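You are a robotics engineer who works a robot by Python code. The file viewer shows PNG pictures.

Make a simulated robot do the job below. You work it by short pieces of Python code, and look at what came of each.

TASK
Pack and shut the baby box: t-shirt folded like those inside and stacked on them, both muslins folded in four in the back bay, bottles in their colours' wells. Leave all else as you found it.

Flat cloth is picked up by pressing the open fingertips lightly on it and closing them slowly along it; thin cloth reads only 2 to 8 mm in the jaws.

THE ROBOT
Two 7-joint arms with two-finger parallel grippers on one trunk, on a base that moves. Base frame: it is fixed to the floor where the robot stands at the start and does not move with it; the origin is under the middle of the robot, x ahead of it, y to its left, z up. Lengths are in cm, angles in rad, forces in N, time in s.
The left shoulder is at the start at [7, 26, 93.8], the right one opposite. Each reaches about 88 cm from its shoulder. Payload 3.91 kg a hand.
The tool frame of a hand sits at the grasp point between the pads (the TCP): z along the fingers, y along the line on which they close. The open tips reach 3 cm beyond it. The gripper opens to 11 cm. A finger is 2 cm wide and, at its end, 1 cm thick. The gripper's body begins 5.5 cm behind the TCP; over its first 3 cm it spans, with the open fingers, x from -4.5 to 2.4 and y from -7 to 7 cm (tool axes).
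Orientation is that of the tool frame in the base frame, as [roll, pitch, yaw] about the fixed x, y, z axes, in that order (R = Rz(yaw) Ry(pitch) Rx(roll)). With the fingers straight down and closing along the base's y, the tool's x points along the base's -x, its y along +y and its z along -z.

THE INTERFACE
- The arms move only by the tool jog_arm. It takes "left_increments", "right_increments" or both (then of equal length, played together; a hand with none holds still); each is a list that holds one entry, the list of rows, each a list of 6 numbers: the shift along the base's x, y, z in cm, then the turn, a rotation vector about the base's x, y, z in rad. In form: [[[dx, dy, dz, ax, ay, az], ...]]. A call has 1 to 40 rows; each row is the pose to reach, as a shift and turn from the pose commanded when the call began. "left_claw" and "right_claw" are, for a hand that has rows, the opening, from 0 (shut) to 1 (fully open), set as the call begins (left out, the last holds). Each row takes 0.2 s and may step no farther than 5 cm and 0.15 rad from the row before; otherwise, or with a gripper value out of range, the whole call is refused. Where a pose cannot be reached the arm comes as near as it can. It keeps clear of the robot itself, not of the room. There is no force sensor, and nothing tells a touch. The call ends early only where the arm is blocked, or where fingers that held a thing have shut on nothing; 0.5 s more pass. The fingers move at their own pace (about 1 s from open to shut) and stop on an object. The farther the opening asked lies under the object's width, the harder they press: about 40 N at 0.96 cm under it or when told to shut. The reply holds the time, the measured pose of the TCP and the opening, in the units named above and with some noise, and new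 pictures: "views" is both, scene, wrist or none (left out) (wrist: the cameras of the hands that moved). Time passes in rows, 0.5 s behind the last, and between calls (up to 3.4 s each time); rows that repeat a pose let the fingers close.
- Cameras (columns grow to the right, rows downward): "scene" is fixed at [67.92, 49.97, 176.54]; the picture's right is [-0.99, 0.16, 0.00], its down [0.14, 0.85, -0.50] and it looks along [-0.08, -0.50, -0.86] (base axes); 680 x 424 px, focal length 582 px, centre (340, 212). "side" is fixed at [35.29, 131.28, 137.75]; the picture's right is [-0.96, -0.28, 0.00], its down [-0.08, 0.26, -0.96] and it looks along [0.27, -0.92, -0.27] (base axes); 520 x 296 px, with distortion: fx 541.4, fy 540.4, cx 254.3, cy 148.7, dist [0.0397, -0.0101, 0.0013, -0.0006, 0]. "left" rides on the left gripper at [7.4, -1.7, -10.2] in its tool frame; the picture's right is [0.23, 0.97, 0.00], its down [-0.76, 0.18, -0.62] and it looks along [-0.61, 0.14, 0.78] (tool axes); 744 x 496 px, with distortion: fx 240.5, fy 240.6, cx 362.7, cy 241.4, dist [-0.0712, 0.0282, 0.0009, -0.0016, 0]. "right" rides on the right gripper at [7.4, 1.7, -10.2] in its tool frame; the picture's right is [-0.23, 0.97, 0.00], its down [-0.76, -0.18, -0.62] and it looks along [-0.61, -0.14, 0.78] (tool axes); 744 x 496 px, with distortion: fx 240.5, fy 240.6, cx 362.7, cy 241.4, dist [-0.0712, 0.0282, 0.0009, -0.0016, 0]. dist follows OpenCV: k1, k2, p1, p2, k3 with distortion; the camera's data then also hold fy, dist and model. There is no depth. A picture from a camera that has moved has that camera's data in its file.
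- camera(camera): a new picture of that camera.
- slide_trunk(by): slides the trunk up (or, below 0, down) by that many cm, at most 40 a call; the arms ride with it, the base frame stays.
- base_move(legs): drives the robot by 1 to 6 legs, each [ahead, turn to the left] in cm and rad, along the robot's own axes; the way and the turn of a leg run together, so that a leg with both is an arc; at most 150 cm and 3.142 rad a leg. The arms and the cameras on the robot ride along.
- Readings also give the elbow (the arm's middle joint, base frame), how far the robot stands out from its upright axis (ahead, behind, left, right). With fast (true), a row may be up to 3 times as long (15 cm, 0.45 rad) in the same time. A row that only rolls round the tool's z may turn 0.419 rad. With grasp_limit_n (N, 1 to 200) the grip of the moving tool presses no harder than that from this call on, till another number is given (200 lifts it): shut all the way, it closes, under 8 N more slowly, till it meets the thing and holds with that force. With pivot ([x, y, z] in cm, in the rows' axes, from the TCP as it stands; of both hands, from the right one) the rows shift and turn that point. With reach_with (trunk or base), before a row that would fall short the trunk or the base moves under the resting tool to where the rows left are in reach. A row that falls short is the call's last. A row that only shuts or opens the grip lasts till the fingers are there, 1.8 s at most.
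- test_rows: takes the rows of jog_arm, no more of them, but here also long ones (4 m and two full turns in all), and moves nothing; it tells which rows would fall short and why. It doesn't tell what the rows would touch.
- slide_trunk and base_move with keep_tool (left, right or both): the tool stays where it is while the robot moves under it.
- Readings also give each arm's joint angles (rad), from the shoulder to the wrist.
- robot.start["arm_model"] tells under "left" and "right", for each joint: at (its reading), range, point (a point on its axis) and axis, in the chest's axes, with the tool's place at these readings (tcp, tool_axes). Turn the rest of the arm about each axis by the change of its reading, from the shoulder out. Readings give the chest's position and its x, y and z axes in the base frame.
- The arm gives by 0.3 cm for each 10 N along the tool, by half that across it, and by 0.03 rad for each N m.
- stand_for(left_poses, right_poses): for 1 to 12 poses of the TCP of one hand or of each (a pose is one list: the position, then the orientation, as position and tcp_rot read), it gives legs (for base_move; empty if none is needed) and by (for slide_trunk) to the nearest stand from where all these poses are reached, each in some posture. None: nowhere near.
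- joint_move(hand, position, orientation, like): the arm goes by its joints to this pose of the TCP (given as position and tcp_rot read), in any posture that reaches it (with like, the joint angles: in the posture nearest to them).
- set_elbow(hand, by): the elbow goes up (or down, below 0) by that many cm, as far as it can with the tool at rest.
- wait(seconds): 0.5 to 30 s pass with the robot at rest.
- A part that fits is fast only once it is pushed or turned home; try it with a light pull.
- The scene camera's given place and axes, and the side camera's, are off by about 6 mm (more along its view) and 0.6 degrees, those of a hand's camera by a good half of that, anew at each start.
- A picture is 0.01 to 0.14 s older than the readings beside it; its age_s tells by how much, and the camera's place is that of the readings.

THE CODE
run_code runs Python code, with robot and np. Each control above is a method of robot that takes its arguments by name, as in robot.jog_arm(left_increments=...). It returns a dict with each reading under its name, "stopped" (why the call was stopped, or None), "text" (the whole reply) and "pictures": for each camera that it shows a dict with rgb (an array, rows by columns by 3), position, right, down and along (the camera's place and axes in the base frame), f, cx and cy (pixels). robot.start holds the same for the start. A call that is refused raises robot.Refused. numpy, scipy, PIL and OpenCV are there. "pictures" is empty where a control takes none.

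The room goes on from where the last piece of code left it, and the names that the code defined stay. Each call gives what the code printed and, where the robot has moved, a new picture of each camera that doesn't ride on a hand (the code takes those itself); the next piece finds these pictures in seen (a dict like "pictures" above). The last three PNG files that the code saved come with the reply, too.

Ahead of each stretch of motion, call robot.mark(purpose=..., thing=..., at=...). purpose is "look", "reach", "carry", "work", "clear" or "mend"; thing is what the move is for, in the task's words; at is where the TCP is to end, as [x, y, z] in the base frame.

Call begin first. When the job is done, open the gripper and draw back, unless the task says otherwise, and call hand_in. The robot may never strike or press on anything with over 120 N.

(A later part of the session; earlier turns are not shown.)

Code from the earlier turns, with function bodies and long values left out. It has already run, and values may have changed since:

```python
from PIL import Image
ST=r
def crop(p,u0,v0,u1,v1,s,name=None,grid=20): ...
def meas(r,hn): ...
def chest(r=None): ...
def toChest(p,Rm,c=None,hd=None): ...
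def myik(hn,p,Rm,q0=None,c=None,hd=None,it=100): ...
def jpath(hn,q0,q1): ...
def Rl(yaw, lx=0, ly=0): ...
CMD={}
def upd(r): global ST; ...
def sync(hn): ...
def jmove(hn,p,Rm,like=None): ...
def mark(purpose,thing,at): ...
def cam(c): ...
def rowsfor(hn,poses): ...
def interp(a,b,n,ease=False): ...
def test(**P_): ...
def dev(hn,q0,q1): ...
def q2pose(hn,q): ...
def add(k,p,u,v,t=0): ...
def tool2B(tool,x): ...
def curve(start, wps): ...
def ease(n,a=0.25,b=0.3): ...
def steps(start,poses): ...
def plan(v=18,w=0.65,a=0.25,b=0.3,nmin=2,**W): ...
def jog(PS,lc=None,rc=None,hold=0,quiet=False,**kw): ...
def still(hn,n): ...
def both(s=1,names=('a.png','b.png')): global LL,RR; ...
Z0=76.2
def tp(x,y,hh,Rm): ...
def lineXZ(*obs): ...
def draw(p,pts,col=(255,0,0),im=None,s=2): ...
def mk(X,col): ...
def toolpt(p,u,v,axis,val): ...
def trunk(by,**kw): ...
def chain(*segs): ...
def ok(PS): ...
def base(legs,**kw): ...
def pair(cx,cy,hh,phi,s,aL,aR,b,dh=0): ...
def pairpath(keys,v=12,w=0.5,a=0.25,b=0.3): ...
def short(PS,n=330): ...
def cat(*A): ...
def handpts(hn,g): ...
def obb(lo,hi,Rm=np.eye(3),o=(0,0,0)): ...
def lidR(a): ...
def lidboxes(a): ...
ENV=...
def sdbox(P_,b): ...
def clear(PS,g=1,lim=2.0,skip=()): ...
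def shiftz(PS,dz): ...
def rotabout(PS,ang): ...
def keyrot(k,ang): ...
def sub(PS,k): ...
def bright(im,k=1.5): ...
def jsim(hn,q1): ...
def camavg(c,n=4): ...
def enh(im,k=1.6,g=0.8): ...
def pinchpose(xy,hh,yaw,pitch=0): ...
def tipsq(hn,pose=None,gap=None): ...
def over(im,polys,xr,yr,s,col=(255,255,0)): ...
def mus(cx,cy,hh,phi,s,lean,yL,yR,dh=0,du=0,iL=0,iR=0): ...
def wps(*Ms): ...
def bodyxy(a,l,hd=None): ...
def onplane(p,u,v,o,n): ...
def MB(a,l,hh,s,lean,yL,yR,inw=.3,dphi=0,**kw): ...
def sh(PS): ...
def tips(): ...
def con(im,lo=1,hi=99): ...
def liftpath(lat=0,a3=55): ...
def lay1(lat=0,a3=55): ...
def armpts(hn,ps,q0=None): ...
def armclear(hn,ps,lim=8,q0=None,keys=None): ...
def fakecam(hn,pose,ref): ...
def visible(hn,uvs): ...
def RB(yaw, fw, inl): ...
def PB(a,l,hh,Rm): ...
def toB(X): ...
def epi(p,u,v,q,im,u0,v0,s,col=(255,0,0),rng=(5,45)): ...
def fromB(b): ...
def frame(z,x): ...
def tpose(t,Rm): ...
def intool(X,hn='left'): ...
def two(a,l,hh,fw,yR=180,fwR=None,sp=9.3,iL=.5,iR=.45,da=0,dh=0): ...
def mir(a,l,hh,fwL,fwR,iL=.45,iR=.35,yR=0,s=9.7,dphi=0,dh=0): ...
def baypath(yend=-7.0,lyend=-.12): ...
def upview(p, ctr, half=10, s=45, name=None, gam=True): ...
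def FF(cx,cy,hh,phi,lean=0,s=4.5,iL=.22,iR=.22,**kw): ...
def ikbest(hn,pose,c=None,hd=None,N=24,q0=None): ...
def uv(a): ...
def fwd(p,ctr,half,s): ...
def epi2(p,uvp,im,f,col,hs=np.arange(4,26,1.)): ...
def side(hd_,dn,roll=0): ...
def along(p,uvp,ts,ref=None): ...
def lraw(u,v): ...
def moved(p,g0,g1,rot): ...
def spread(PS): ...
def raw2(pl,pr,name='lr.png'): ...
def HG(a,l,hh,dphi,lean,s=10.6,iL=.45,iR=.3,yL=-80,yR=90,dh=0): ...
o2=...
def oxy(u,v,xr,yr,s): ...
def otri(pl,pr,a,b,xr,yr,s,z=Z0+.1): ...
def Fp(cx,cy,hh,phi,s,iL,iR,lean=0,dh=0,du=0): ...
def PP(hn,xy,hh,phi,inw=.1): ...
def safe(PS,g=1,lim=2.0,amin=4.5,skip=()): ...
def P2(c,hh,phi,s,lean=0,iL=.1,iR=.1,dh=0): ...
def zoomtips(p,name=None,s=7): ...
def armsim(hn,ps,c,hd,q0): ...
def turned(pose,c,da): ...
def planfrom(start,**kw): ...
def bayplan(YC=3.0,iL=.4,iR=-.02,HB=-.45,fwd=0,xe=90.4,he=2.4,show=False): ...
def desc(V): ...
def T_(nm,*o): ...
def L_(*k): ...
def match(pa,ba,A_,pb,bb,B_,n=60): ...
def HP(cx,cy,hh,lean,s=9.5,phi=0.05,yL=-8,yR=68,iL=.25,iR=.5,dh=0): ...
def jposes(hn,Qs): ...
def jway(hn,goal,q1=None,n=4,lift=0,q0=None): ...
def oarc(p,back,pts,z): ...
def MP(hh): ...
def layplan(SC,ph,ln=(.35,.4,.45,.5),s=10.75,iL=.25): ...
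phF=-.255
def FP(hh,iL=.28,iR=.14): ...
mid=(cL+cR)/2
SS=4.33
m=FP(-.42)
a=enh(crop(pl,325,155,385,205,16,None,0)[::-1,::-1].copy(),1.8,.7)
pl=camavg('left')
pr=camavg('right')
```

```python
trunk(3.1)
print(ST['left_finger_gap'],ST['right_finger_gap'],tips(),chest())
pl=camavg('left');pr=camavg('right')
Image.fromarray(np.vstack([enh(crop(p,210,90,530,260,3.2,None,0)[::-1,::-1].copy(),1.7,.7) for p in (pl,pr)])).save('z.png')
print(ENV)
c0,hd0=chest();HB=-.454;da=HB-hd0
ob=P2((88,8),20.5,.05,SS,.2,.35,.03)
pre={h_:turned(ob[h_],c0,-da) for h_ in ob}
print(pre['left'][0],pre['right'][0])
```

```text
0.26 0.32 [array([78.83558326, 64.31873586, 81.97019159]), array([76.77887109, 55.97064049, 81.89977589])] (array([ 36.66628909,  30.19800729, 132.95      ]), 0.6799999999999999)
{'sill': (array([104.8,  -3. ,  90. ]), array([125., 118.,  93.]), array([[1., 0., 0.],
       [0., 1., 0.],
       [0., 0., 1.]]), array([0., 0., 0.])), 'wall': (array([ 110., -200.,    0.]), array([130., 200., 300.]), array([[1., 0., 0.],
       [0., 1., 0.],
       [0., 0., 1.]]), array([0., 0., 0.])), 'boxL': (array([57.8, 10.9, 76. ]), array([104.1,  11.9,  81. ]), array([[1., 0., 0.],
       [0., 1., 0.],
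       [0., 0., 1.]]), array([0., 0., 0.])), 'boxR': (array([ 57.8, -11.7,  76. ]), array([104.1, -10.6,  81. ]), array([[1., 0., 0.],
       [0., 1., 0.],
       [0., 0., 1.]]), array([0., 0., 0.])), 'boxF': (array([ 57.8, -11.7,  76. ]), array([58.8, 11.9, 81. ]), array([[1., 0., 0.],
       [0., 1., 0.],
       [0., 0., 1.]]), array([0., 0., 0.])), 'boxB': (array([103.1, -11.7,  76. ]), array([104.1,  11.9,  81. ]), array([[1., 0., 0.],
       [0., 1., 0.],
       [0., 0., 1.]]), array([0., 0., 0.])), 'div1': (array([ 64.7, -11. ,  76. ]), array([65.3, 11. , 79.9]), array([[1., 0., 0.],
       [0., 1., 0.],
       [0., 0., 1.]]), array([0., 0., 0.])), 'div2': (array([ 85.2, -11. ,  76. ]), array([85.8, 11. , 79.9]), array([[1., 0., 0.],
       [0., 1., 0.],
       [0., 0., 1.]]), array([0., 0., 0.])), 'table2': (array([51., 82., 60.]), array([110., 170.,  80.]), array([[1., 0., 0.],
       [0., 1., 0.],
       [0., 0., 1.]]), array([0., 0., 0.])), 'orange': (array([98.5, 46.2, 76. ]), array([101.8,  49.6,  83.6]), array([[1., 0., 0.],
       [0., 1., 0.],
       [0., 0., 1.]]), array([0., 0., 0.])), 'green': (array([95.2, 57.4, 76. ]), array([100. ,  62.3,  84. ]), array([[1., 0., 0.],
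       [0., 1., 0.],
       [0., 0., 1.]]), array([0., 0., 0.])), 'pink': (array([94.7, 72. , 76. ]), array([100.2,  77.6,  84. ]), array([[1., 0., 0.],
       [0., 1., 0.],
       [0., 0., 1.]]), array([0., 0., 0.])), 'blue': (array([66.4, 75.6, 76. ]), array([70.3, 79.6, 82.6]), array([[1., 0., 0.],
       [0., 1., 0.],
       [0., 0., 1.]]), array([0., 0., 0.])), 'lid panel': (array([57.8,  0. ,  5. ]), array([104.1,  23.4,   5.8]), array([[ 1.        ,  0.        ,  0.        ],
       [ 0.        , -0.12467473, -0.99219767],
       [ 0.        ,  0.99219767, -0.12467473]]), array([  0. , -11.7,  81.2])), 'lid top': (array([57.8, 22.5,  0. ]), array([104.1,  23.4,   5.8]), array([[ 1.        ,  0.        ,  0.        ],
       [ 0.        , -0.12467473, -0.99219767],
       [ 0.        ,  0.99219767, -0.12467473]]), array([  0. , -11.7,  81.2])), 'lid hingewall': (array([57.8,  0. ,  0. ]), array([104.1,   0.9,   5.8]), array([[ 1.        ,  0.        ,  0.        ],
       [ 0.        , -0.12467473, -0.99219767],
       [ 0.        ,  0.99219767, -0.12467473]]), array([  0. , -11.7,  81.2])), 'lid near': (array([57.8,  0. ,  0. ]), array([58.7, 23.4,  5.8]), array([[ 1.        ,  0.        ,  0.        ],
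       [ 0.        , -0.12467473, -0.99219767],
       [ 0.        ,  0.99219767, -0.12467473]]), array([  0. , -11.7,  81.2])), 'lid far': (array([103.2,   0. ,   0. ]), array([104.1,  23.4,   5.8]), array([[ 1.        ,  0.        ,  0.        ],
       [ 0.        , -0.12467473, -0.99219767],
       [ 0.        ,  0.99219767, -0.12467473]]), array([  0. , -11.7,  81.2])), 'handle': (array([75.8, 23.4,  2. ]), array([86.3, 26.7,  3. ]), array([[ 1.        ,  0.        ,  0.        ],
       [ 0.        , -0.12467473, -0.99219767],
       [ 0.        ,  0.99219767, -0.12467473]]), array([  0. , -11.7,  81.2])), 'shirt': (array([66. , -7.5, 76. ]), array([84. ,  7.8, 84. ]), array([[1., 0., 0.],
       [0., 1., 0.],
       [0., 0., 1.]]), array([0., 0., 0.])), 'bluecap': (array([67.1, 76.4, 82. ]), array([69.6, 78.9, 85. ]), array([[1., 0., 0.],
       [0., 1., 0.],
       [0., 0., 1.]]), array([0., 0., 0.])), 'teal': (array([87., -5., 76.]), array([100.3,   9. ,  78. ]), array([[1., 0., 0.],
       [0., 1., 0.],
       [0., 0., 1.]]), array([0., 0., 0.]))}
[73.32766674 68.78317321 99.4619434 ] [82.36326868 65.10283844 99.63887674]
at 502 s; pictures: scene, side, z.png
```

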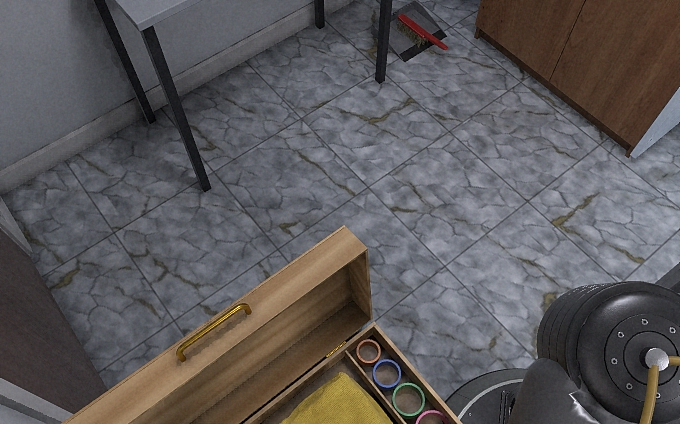

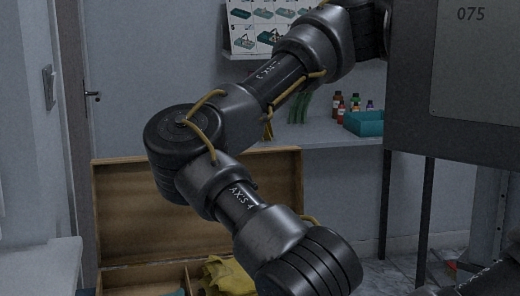

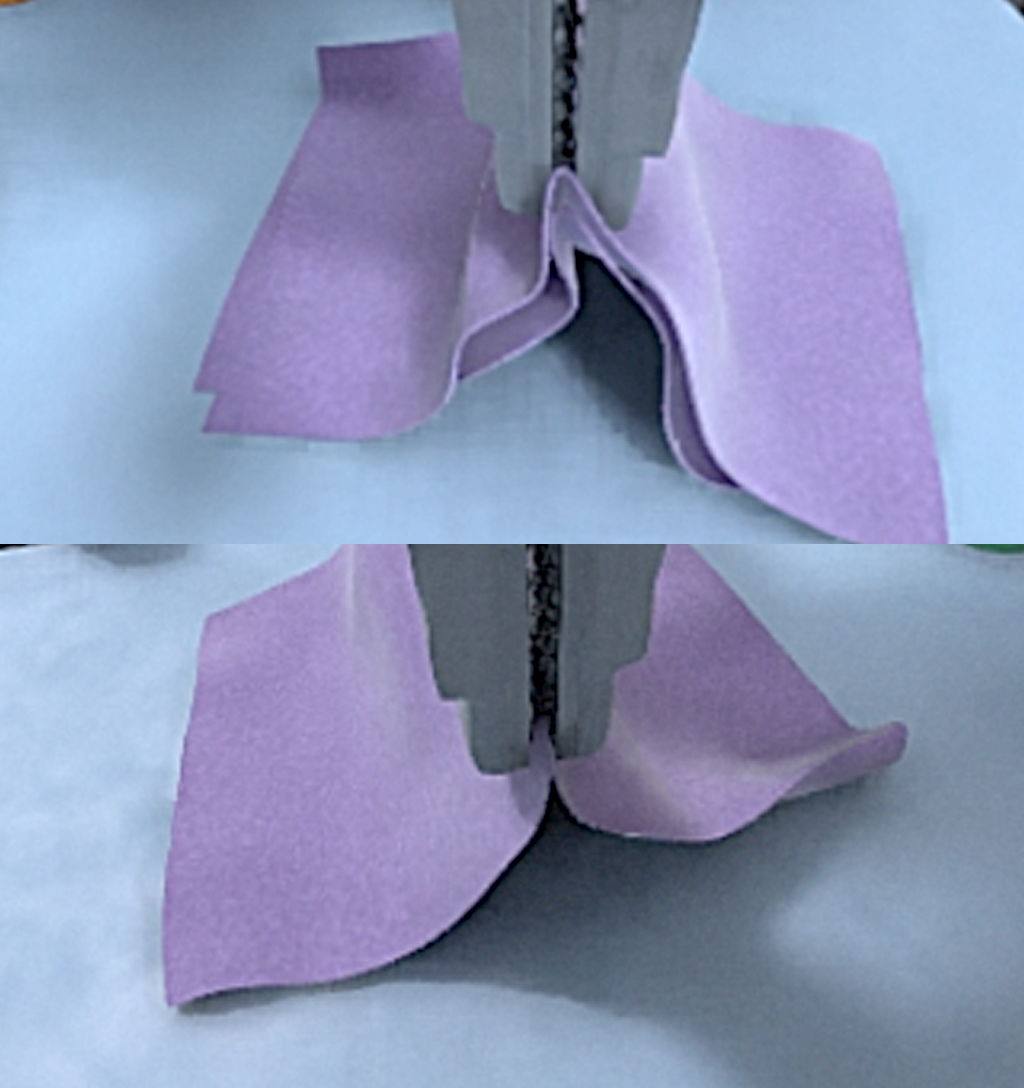

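```python
YC=2.4;iL=.36;iR=.04
lift2=[P2(mid,10,phF,SS,0,.28,.14),P2(mid+[0,.8],15.5,phF+.2,SS,.03,.29,.12),P2(mid+[0,4],19.3,phF+.85,SS,.12,.32,.08),pre]
PS1=plan(v=11,w=.55,**wps(*lift2));print(safe(PS1,.4,lim=3))
app=[P2((96,YC+1),19,0,SS,.38,iL,iR),P2((101.2,YC),13.0,0,SS,.48,iL,iR)]
layb=[P2((100.4,YC),10.5,0,SS,.48,iL,iR),P2((96.8,YC),9.3,0,SS,.44,iL,iR),P2((94.4,YC),7.7,0,SS,.38,iL,iR),P2((91,YC),6.6,0,SS,.27,iL,iR),P2((89.2,YC),3.2,0,SS,.17,iL,iR)]
PS2=cat(planfrom(ob,v=11,**wps(*app)),planfrom(app[-1],v=9,**wps(*layb)));clear(PS2,2,lim=3)
for h_ in PS1:
    q=armsim(h_,PS1[h_],c0,hd0,ST[h_+'_joint angles'])
    an=np.linspace(0,da,12);q=armsim(h_,[turned(pre[h_],c0,a) for a in an],c0,hd0+an,q)
    q=armsim(h_,PS2[h_],c0,HB,q)
clear({h_:[turned(pre[h_],c0,a) for a in an] for h_ in pre},.4,lim=5)
```

```text
24 OK
clear: {'hands': (3.3, 19.0)}
  left arm clear (14.0, 'bluecap', 1) q [ 1.47  0.33 -1.74  1.85 -1.16 -0.47  1.97]
  right arm clear (14.2, 'wall', 10) q [ 1.61  0.06 -1.92  1.4  -1.08 -0.04  0.85]
True
clear: {('left', 'sill'): (2.2, 11.0, (-0.6, 1.4, 2.6)), ('left', 'div2'): (1.3, 25.0, (0.6, -1.5, 1.0)), ('left', 'shirt'): (1.7, 25.0, (-0.6, -2.3, -4.0)), ('left', 'teal'): (0.9, 25.0, (0.6, -1.4, 2.6)), ('left', 'boxL'): (2.2, 25.0, (0.6, -1.9, -1.0)), ('right', 'lid top'): (2.4, 8.0, (8.2, 1.9, -11.0)), ('right', 'sill'): (2.2, 11.0, (-0.6, -1.4, 2.6)), ('right', 'div2'): (1.5, 25.0, (0.6, 1.5, 1.0)), ('right', 'shirt'): (1.8, 25.0, (0.6, 2.3, -4.0)), ('right', 'teal'): (1.1, 25.0, (0.6, 1.4, 2.6)), 'hands': (3.0, 15.0)}
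  left clear (14.0, 'bluecap', 1, 15) err 0.00 margin 0.21 q [ 1.47  0.33 -1.74  1.85 -1.16 -0.47  1.97] elbow [ 48.3  85.1 128.7]
  left clear (12.7, 'wall', 12, 5) err 0.00 margin 0.32 q [ 1.49  0.32 -1.78  1.85 -1.12 -0.46  1.99] elbow [ 91.3  42.7 129.5]
  left clear (7.3, 'shirt', 25, 15) err 0.00 margin 0.35 q [ 1.01  0.19 -1.54  1.23 -0.84 -0.56  1.22] elbow [ 85.   40.3 113. ]
  right clear (14.2, 'wall', 10, 5) err 0.00 margin 0.20 q [ 1.61  0.06 -1.92  1.4  -1.08 -0.04  0.85] elbow [ 87.6  38.7 133.2]
  right clear (13.2, 'wall', 7, 14) err 0.00 margin 0.34 q [ 1.58  0.07 -1.87  1.39 -1.12 -0.07  0.82] elbow [ 65.8 -12.6 132.3]
  right clear (5.0, 'lid top', 25, 12) err 0.00 margin 0.35 q [ 1.15  0.03 -1.64  0.78 -1.03 -0.24  0.23] elbow [ 63.4  -9.6 117.2]
clear: {'hands': (3.4, 12.0)}
at 502 s; pictures: scene, side
```

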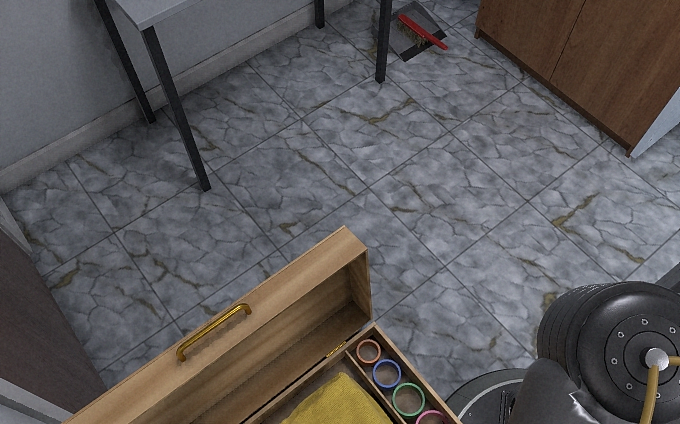

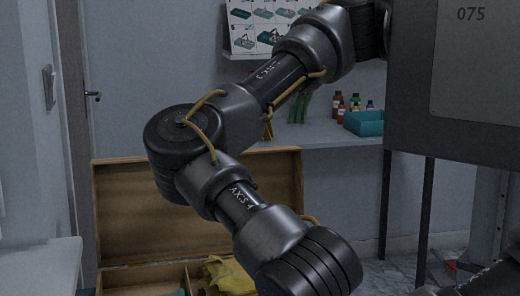

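```python
jog(PS1)
pl=camavg('left');pr=camavg('right')
Image.fromarray(np.vstack([enh(crop(p,210,70,530,260,3.0,None,0)[::-1,::-1].copy(),1.7,.7) for p in (pl,pr)])).save('z.png')
```

```text
left at [73.31 68.82 99.51] err [-0.02  0.04  0.05] [0.003 0.002 0.004] gap 0.26 q [ 1.49  0.32 -1.77  1.85 -1.14 -0.46  1.99]
right at [82.38 65.11 99.68] err [0.01 0.   0.04] [-0.007  0.001  0.006] gap 0.29 q [ 1.63  0.05 -1.96  1.4  -1.05 -0.01  0.86]
chest z 132.99 t 507.0
at 507 s; pictures: scene, side, z.png
```

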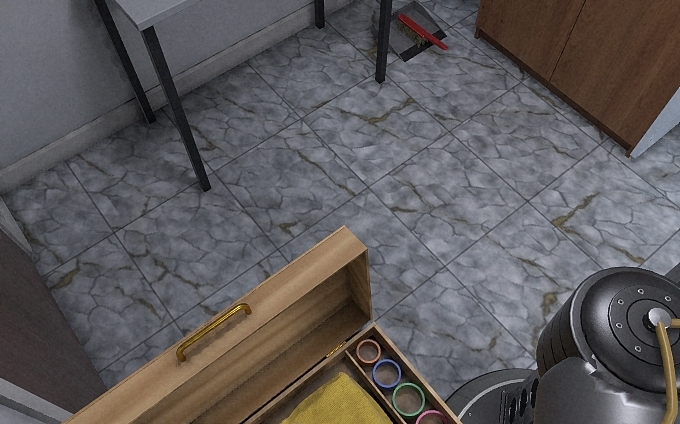

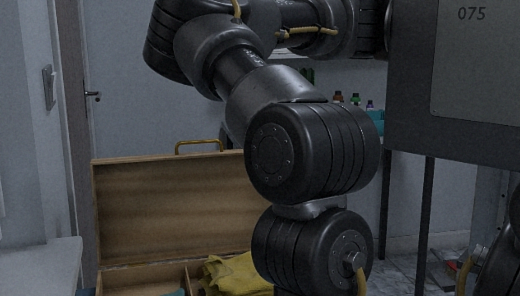

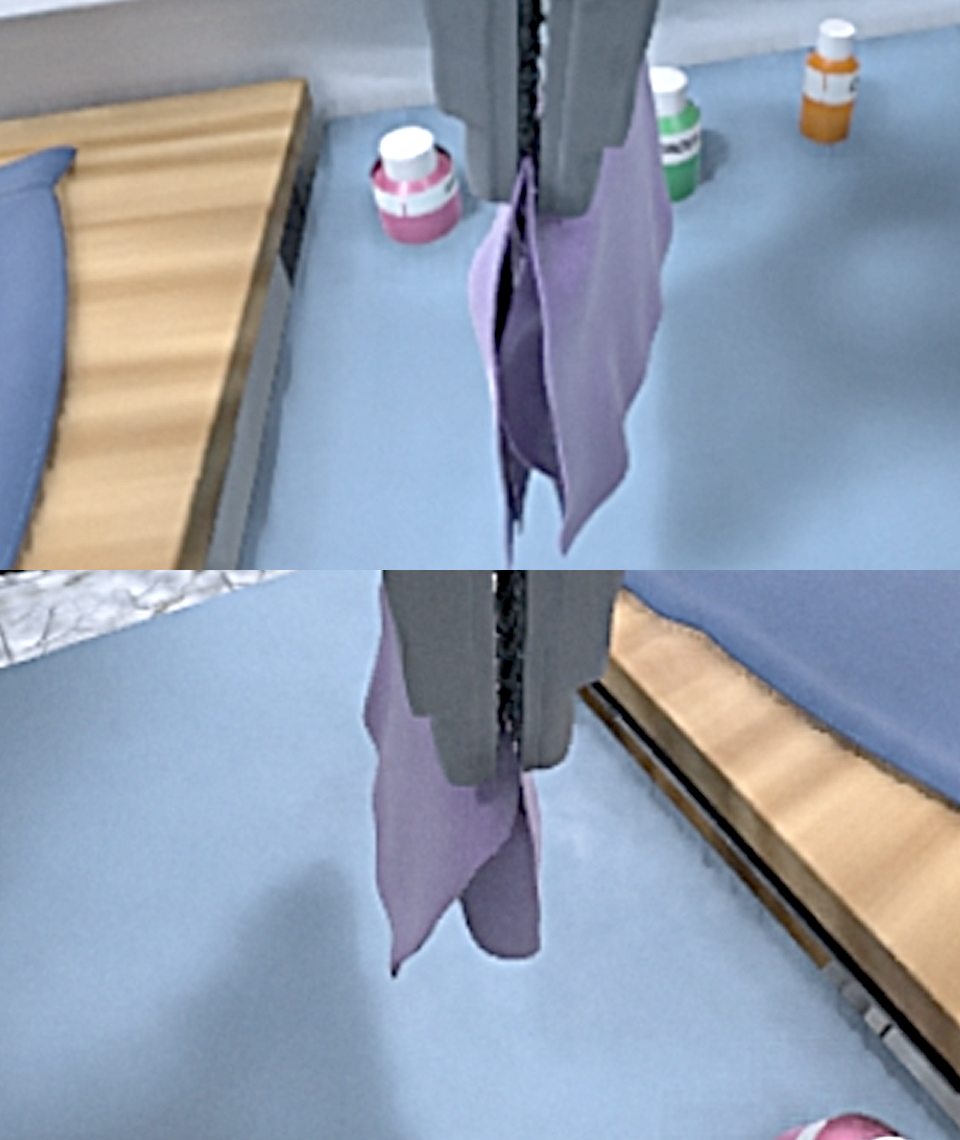

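```python
BOTV=[pl,pr]
base([[0,da]]);HD=chest()[1];print(chest(),tips(),ST['left_finger_gap'],ST['right_finger_gap'])
pl=camavg('left');pr=camavg('right')
Image.fromarray(np.vstack([enh(crop(p,160,30,580,290,2.4,None,0)[::-1,::-1].copy(),1.7,.7) for p in (pl,pr)])).save('z.png')
```

```text
left T[86.9 12.3 99.5] rot[2.94 0.35 2.11] gap 0.26
right T[87.2  2.5 99.6] rot[-2.95  0.03 -1.03] gap 0.32
base T[36.6 30.1] hd -0.475 chest z 133.0 t 510.9 | stopped: None
qL [1.487, 0.325, -1.766, 1.847, -1.138, -0.466, 1.988] qR [1.625, 0.052, -1.957, 1.395, -1.051, -0.007, 0.855]
(array([ 36.66791446,  30.24269911, 132.99      ]), -0.475) [array([87.5056045 , 11.35931913, 96.71738221]), array([87.74922527,  2.63039377, 96.70621859])] 0.26 0.32
at 511 s; pictures: scene, side, z.png
```

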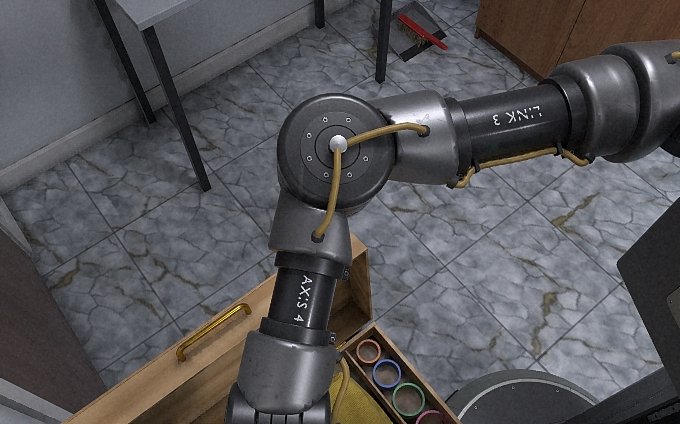

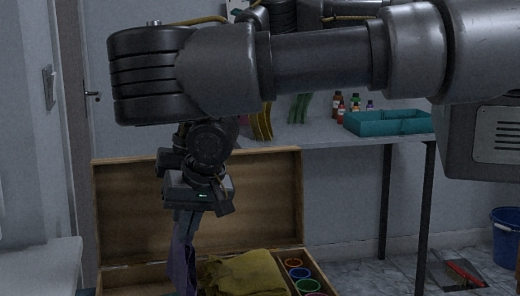

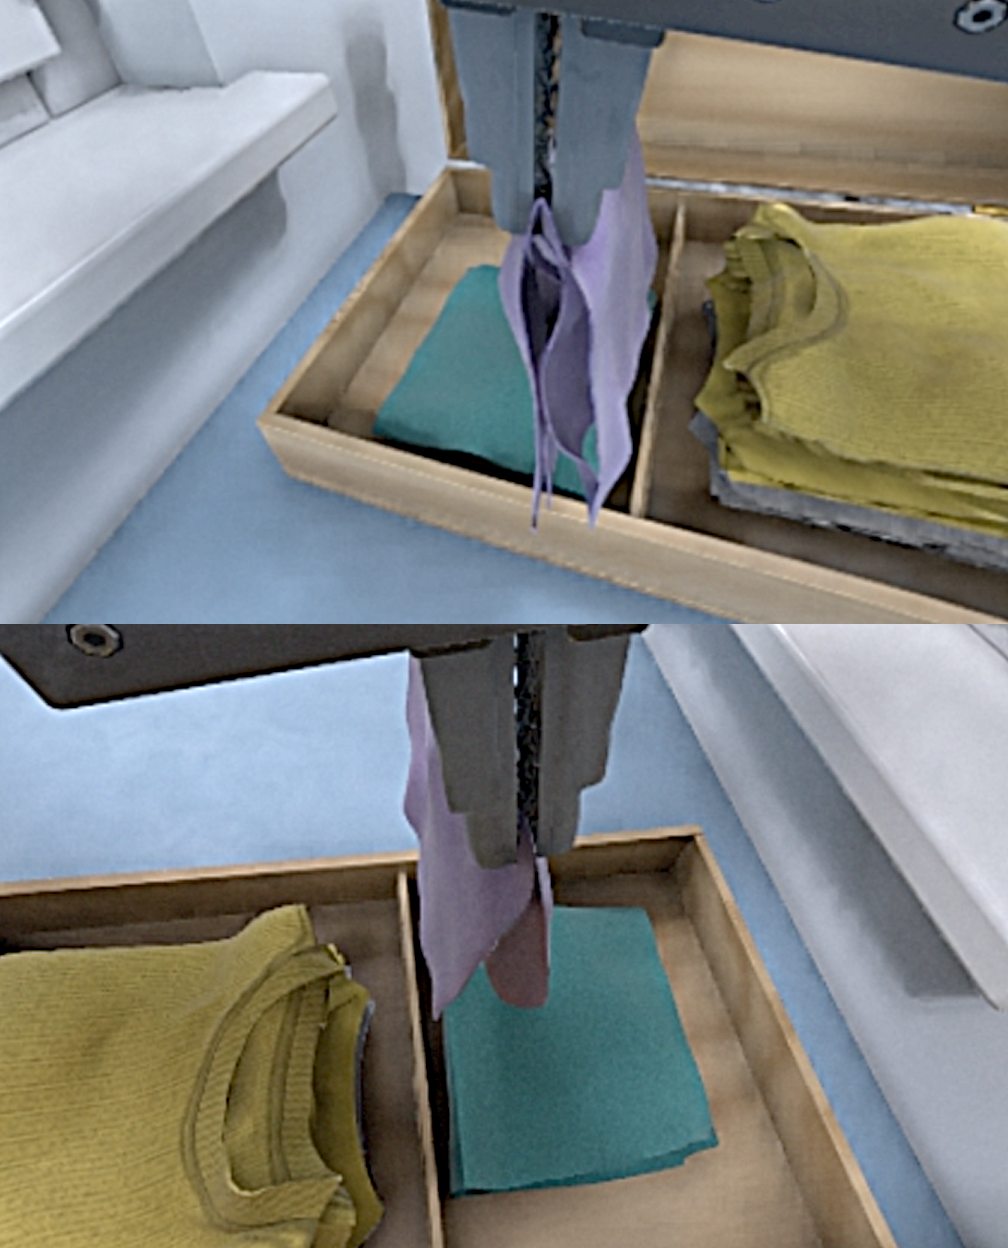

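```python
PS=plan(v=11,**wps(*app));print(safe(PS,.4,lim=3))
PS2=planfrom(app[-1],v=9,**wps(*layb))
c0,hd0=chest()
for h_ in PS: armsim(h_,PS[h_]+PS2[h_],c0,hd0,ST[h_+'_joint angles'])
```

```text
11 OK
clear: {('left', 'sill'): (2.9, 11.0, (-0.6, 0.6, 2.6)), ('right', 'lid top'): (2.4, 8.0, (8.2, 1.9, -11.0)), ('right', 'sill'): (2.9, 11.0, (-0.6, -0.6, 2.6)), 'hands': (3.0, 11.0)}
  left arm clear (10.5, 'sill', 11) q [ 1.29  0.23 -1.75  1.28 -0.82 -0.64  1.42]
  right arm clear (7.1, 'lid top', 11) q [ 1.33 -0.08 -1.83  0.69 -0.77 -0.09  0.32]
True
  left clear (7.3, 'shirt', 25, 15) err 0.00 margin 0.34 q [ 1.01  0.22 -1.54  1.26 -0.84 -0.57  1.24] elbow [ 85.5  40.3 113. ]
  right clear (5.2, 'lid top', 25, 13) err 0.00 margin 0.32 q [ 1.15 -0.01 -1.65  0.72 -1.02 -0.22  0.2 ] elbow [ 63.2  -8.7 117.3]
at 511 s; pictures: scene, side
```

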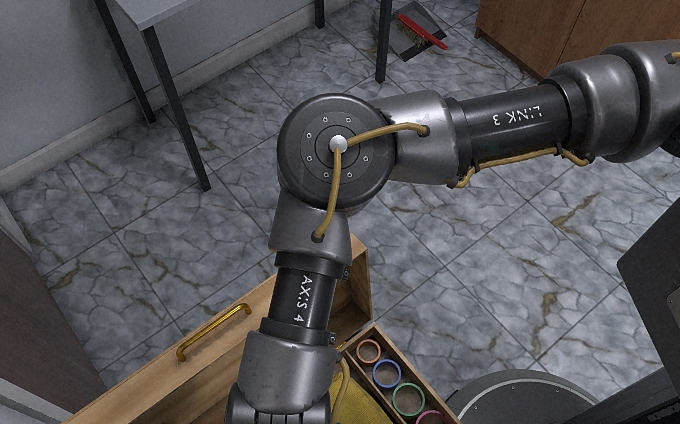

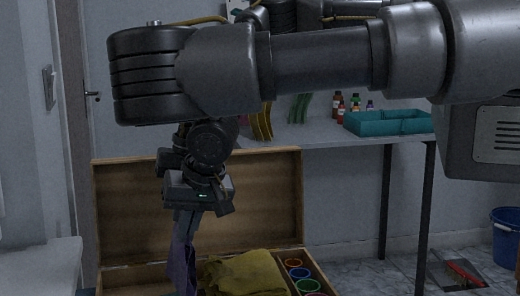

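```python
if safe(PS,.4,lim=2): jog(PS)
pl=camavg('left');pr=camavg('right')
Image.fromarray(np.vstack([enh(crop(p,210,50,530,250,3.0,None,0)[::-1,::-1].copy(),1.7,.7) for p in (pl,pr)])).save('z.png')
```

```text
11 OK
clear: {'hands': (3.0, 11.0)}
  left arm clear (10.5, 'sill', 11) q [ 1.29  0.23 -1.75  1.28 -0.82 -0.64  1.42]
  right arm clear (7.1, 'lid top', 11) q [ 1.33 -0.08 -1.83  0.69 -0.77 -0.09  0.32]
left at [99.79  7.55 91.69] err [-0.03 -0.11 -0.  ] [ 0.004  0.    -0.001] gap 0.26 q [ 1.36  0.2  -1.9   1.28 -0.78 -0.57  1.53]
right at [99.8  -2.01 91.85] err [-0.01  0.02 -0.01] [ 0.    -0.002  0.005] gap 0.32 q [ 1.39 -0.09 -2.05  0.74 -0.67  0.02  0.51]
chest z 132.96 t 514.1
at 514 s; pictures: scene, side, z.png
```

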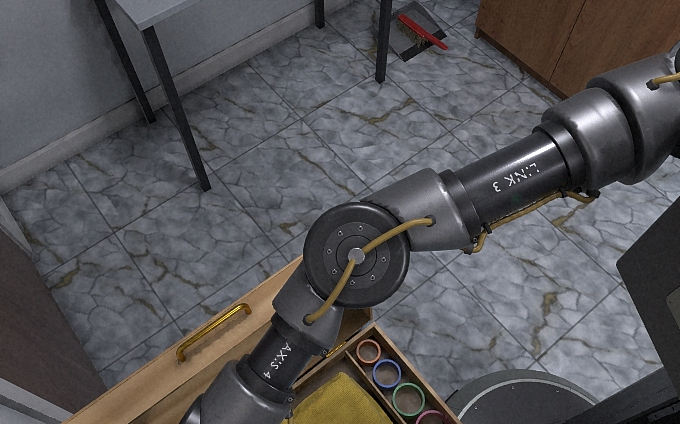

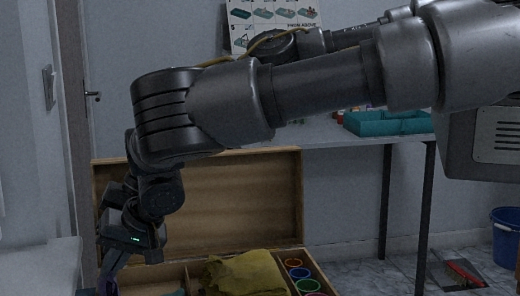

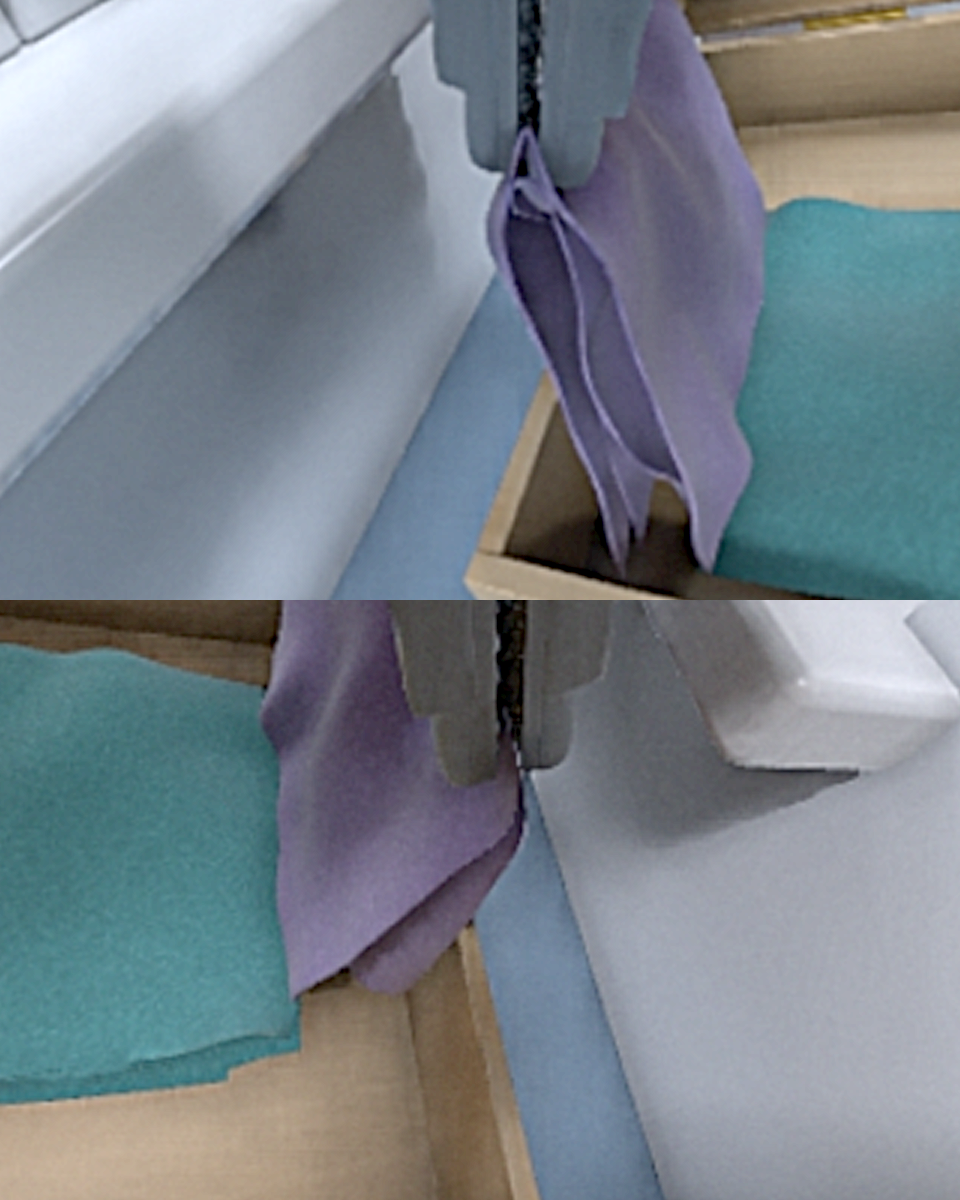

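```python
W=[P2((100.6,YC),11.0,0,SS,.48,iL,iR),P2((98.6,YC),9.8,0,SS,.46,iL,iR),P2((96.3,YC),9.0,0,SS,.43,iL,iR)]
PS=plan(v=7,**wps(*W))
if safe(PS,.4,lim=2): jog(PS)
pl=camavg('left');pr=camavg('right')
Image.fromarray(np.vstack([enh(crop(p,210,50,530,250,3.0,None,0)[::-1,::-1].copy(),1.7,.7) for p in (pl,pr)])).save('z.png')
```

```text
7 OK
clear: {'hands': (3.0, 4.0)}
  left arm clear (9.8, 'sill', 2) q [ 1.19  0.22 -1.72  1.33 -0.81 -0.7   1.41]
  right arm clear (6.4, 'lid top', 7) q [ 1.27  0.03 -1.81  0.9  -0.77 -0.21  0.36]
left at [94.99  7.58 87.75] err [-0.06 -0.11 -0.  ] [ 0.004 -0.004  0.003] gap 0.26 q [ 1.29  0.18 -1.92  1.33 -0.76 -0.62  1.57]
right at [95.04 -2.06 87.9 ] err [-0.01 -0.02 -0.02] [ 0.002 -0.007  0.003] gap 0.32 q [ 1.36  0.   -2.08  0.95 -0.64 -0.09  0.57]
chest z 133.02 t 516.0
at 516 s; pictures: scene, side, z.png
```

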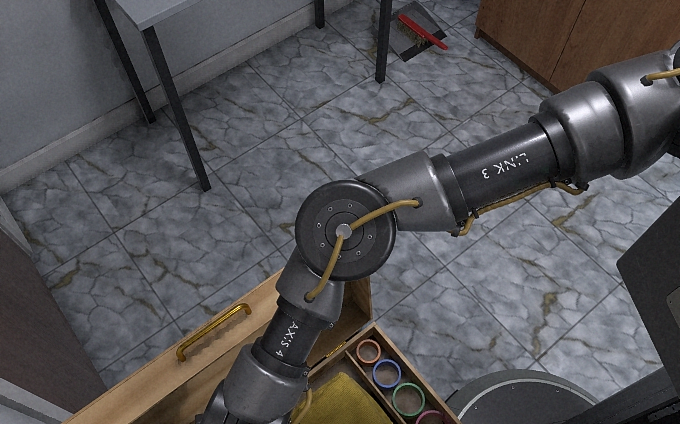

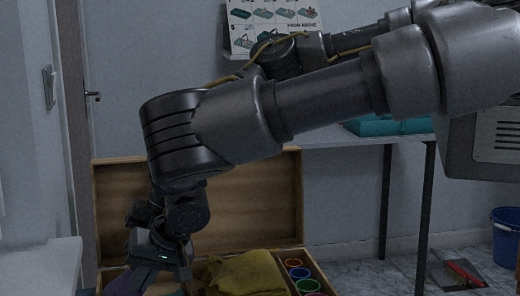

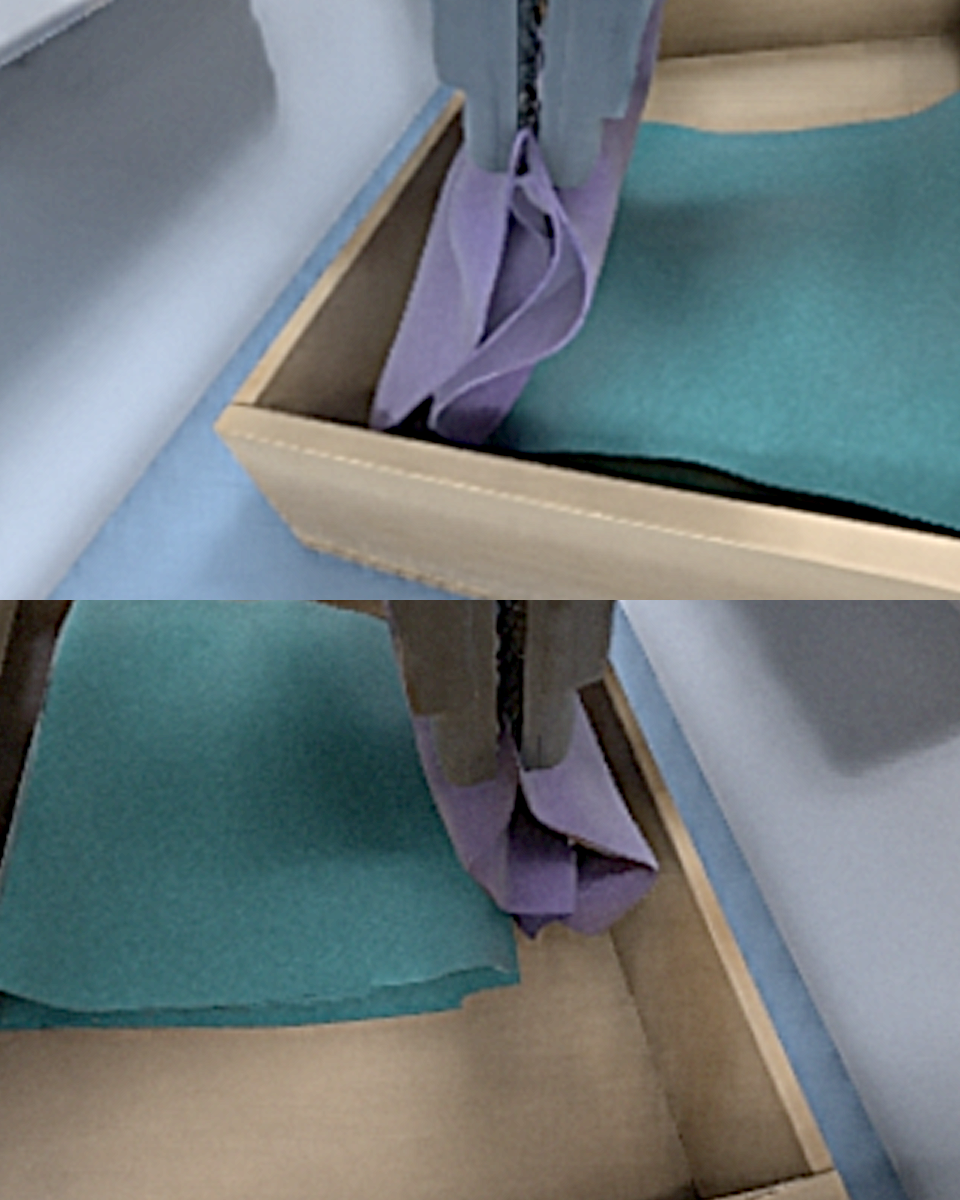

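```python
W=[P2((93.8,YC),8.2,0,SS,.37,iL,iR),P2((91.3,YC),7.0,0,SS,.28,iL,iR)]
PS=plan(v=7,**wps(*W))
if safe(PS,.4,lim=2): jog(PS)
pl=camavg('left');pr=camavg('right')
Image.fromarray(np.vstack([enh(crop(p,230,50,550,250,3.0,None,0)[::-1,::-1].copy() if p is pl else crop(p,180,50,500,250,3.0,None,0)[::-1,::-1].copy(),1.7,.7) for p in (pl,pr)])).save('z.png')
```

```text
5 OK
clear: {'hands': (3.1, 1.0)}
  left arm clear (10.5, 'shirt', 5) q [ 1.18  0.22 -1.75  1.37 -0.82 -0.59  1.47]
  right arm clear (6.2, 'lid top', 5) q [ 1.29  0.05 -1.9   0.98 -0.87 -0.14  0.47]
left at [90.37  7.62 85.91] err [-0.11 -0.13  0.01] [-0.003 -0.001 -0.001] gap 0.26 q [ 1.26  0.19 -1.9   1.38 -0.76 -0.53  1.58]
right at [90.47 -2.07 86.08] err [ 0.   -0.02 -0.  ] [ 0.002 -0.001 -0.001] gap 0.32 q [ 1.36  0.02 -2.08  1.01 -0.77 -0.05  0.6 ]
chest z 132.99 t 517.5
at 517 s; pictures: scene, side, z.png
```

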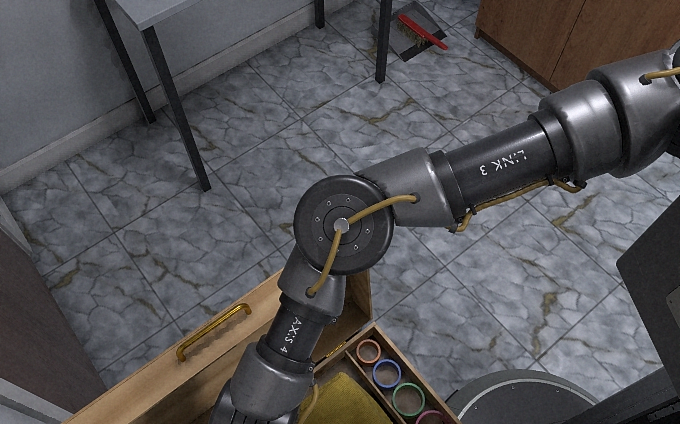

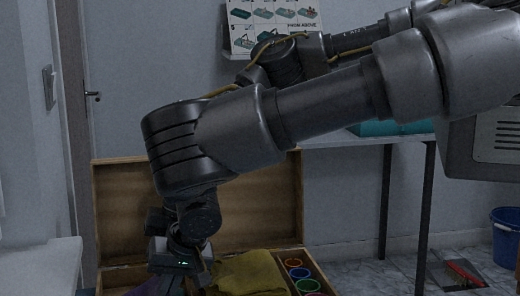

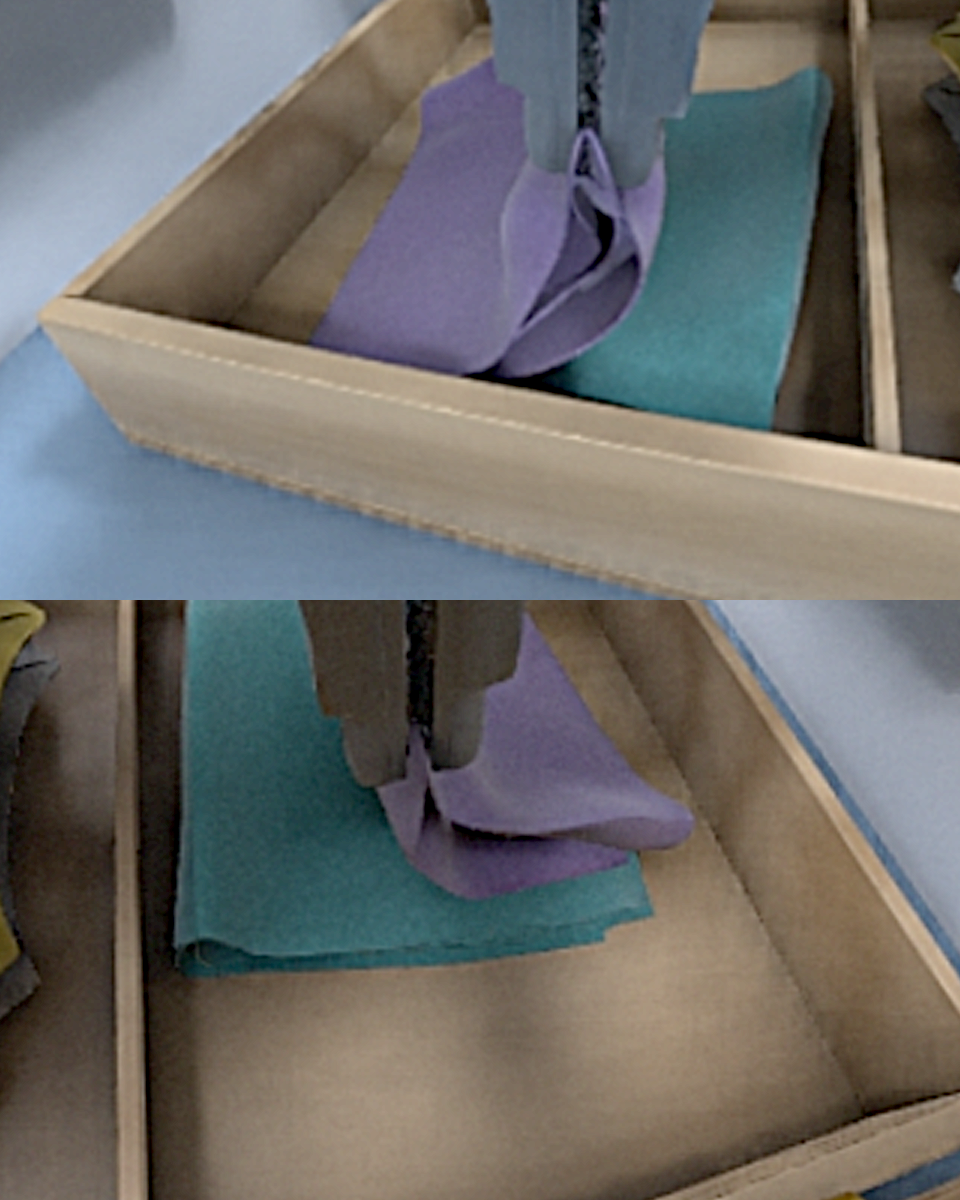

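```python
W=[P2((90,YC),5.4,0,SS,.22,iL,iR),P2((89.2,YC),3.1,0,SS,.17,iL,iR)]
PS=plan(v=6,**wps(*W))
if safe(PS,.4,lim=2): jog(PS)
pl=camavg('left');pr=camavg('right')
Image.fromarray(np.vstack([enh(crop(p,250,60,570,260,3.0,None,0)[::-1,::-1].copy() if p is pl else crop(p,160,60,480,260,3.0,None,0)[::-1,::-1].copy(),1.7,.7) for p in (pl,pr)])).save('z.png')
```

```text
5 OK
clear: {('left', 'teal'): (1.0, 5.0, (0.6, -0.6, 2.6)), ('right', 'teal'): (1.2, 5.0, (0.6, 0.6, 2.6)), 'hands': (3.4, 1.0)}
  left arm clear (7.3, 'shirt', 5) q [ 1.12  0.2  -1.77  1.27 -0.75 -0.46  1.39]
  right arm clear (6.2, 'lid top', 1) q [ 1.23 -0.03 -1.94  0.79 -0.91 -0.03  0.41]
left at [88.6   7.66 82.1 ] err [-0.09 -0.11  0.03] [-0.003 -0.002  0.003] gap 0.26 q [ 1.18  0.18 -1.9   1.29 -0.7  -0.42  1.49]
right at [88.69 -2.04 82.27] err [-0.    0.01  0.02] [-0.002 -0.005  0.001] gap 0.32 q [ 1.29 -0.04 -2.12  0.84 -0.82  0.06  0.55]
chest z 132.99 t 519.1
at 519 s; pictures: scene, side, z.png
```

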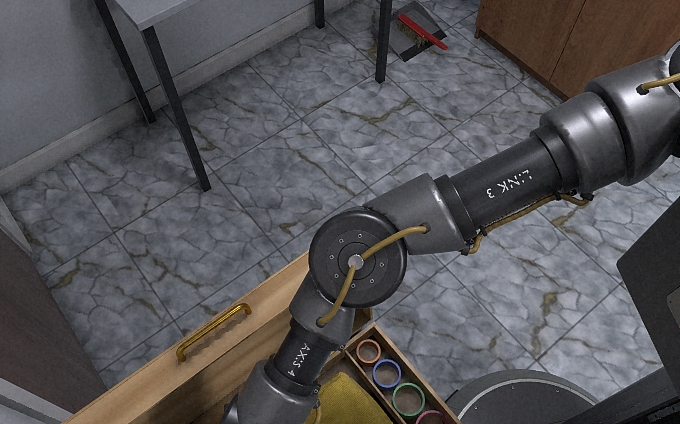

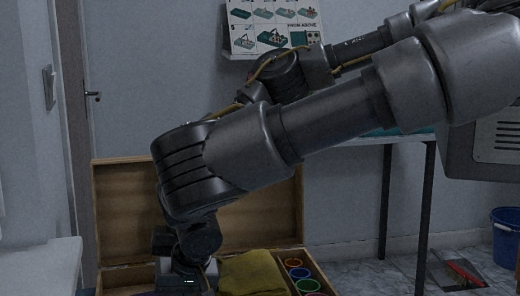

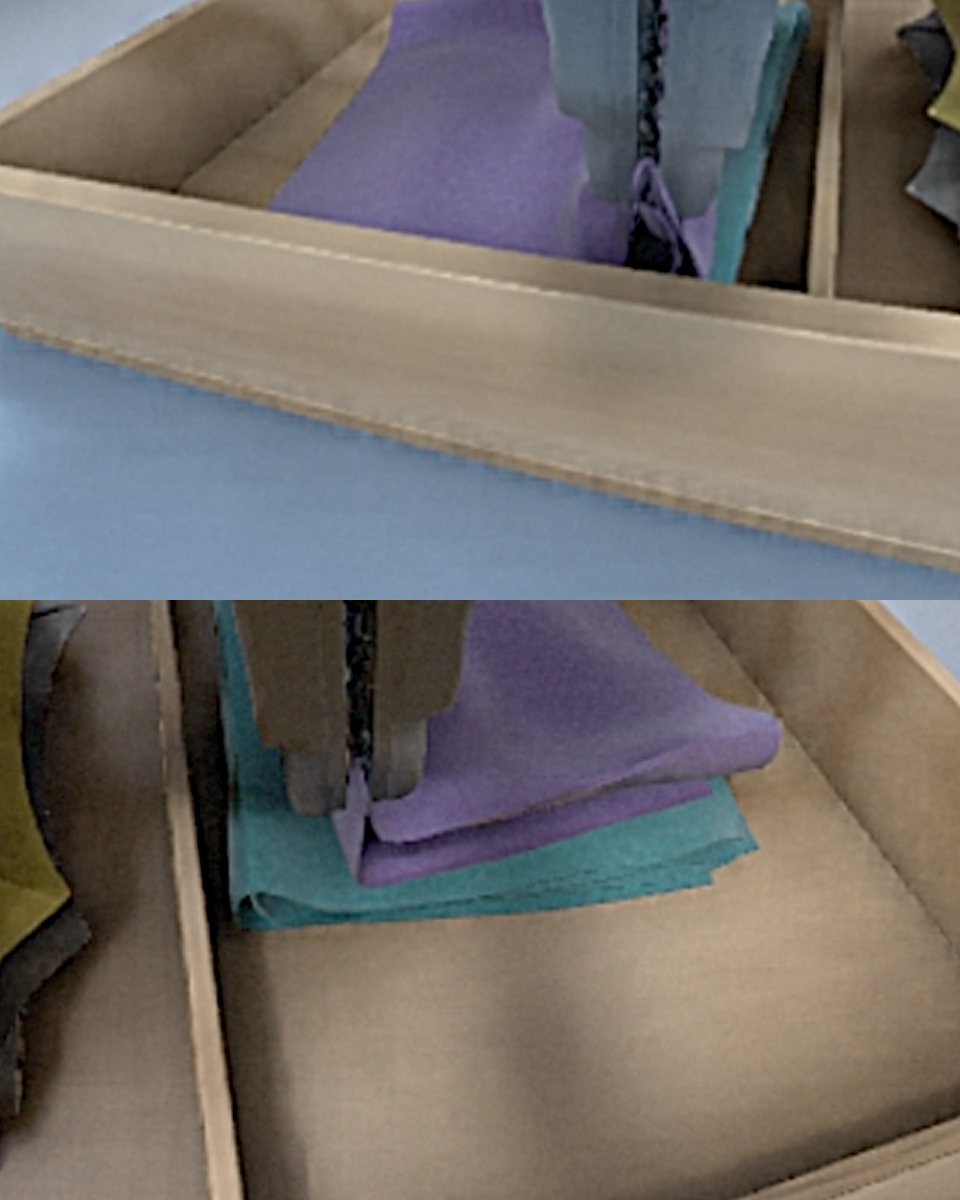

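```python
mark('clear','purple muslin',[89,2.4,Z0+18])
cur={h:CMD[h] for h in CMD}
jog({h:[cur[h]]*3 for h in cur},lc=1.8,rc=1.8,quiet=True)
W=[P2((89.2,YC),7,0,SS,.17,iL,iR),P2((89.2,YC+1),15,0,SS+.6,.17,iL,iR)]
PS=plan(v=12,**wps(*W))
if safe(PS,1.8,lim=2): jog(PS)
pl=camavg('left');pr=camavg('right')
Image.fromarray(np.vstack([enh(crop(p,280,50,520,200,4.0,None,0)[::-1,::-1].copy() if p is pl else crop(p,200,50,440,200,4.0,None,0)[::-1,::-1].copy(),1.7,.7) for p in (pl,pr)])).save('z.png')
o2(pl,pr,(83,106),(-12,13),20,z=77.8)
```

```text
7 OK
clear: {('left', 'div2'): (1.8, 1.0, (0.6, -1.2, 2.6)), ('left', 'teal'): (1.7, 1.0, (0.6, -1.2, 2.6)), ('right', 'div2'): (1.8, 1.0, (0.6, 1.2, 2.6)), ('right', 'teal'): (1.9, 1.0, (0.6, 1.2, 2.6)), 'hands': (3.6, 2.0)}
  left arm clear (8.0, 'shirt', 1) q [ 1.31  0.3  -1.67  1.6  -1.05 -0.48  1.67]
  right arm clear (6.2, 'lid top', 2) q [ 1.44  0.08 -1.84  1.14 -1.11 -0.06  0.6 ]
left at [88.63  9.22 93.94] err [-0.06 -0.15 -0.03] [-0.003 -0.002  0.003] gap 1.76 q [ 1.4   0.27 -1.82  1.61 -0.95 -0.42  1.74]
right at [88.65 -1.65 94.15] err [-0.04 -0.01 -0.  ] [-0.002 -0.005  0.001] gap 1.82 q [ 1.52  0.06 -2.01  1.19 -0.98  0.03  0.71]
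chest z 133.0 t 521.9
at 522 s; pictures: scene, side, z.png, o.png
```

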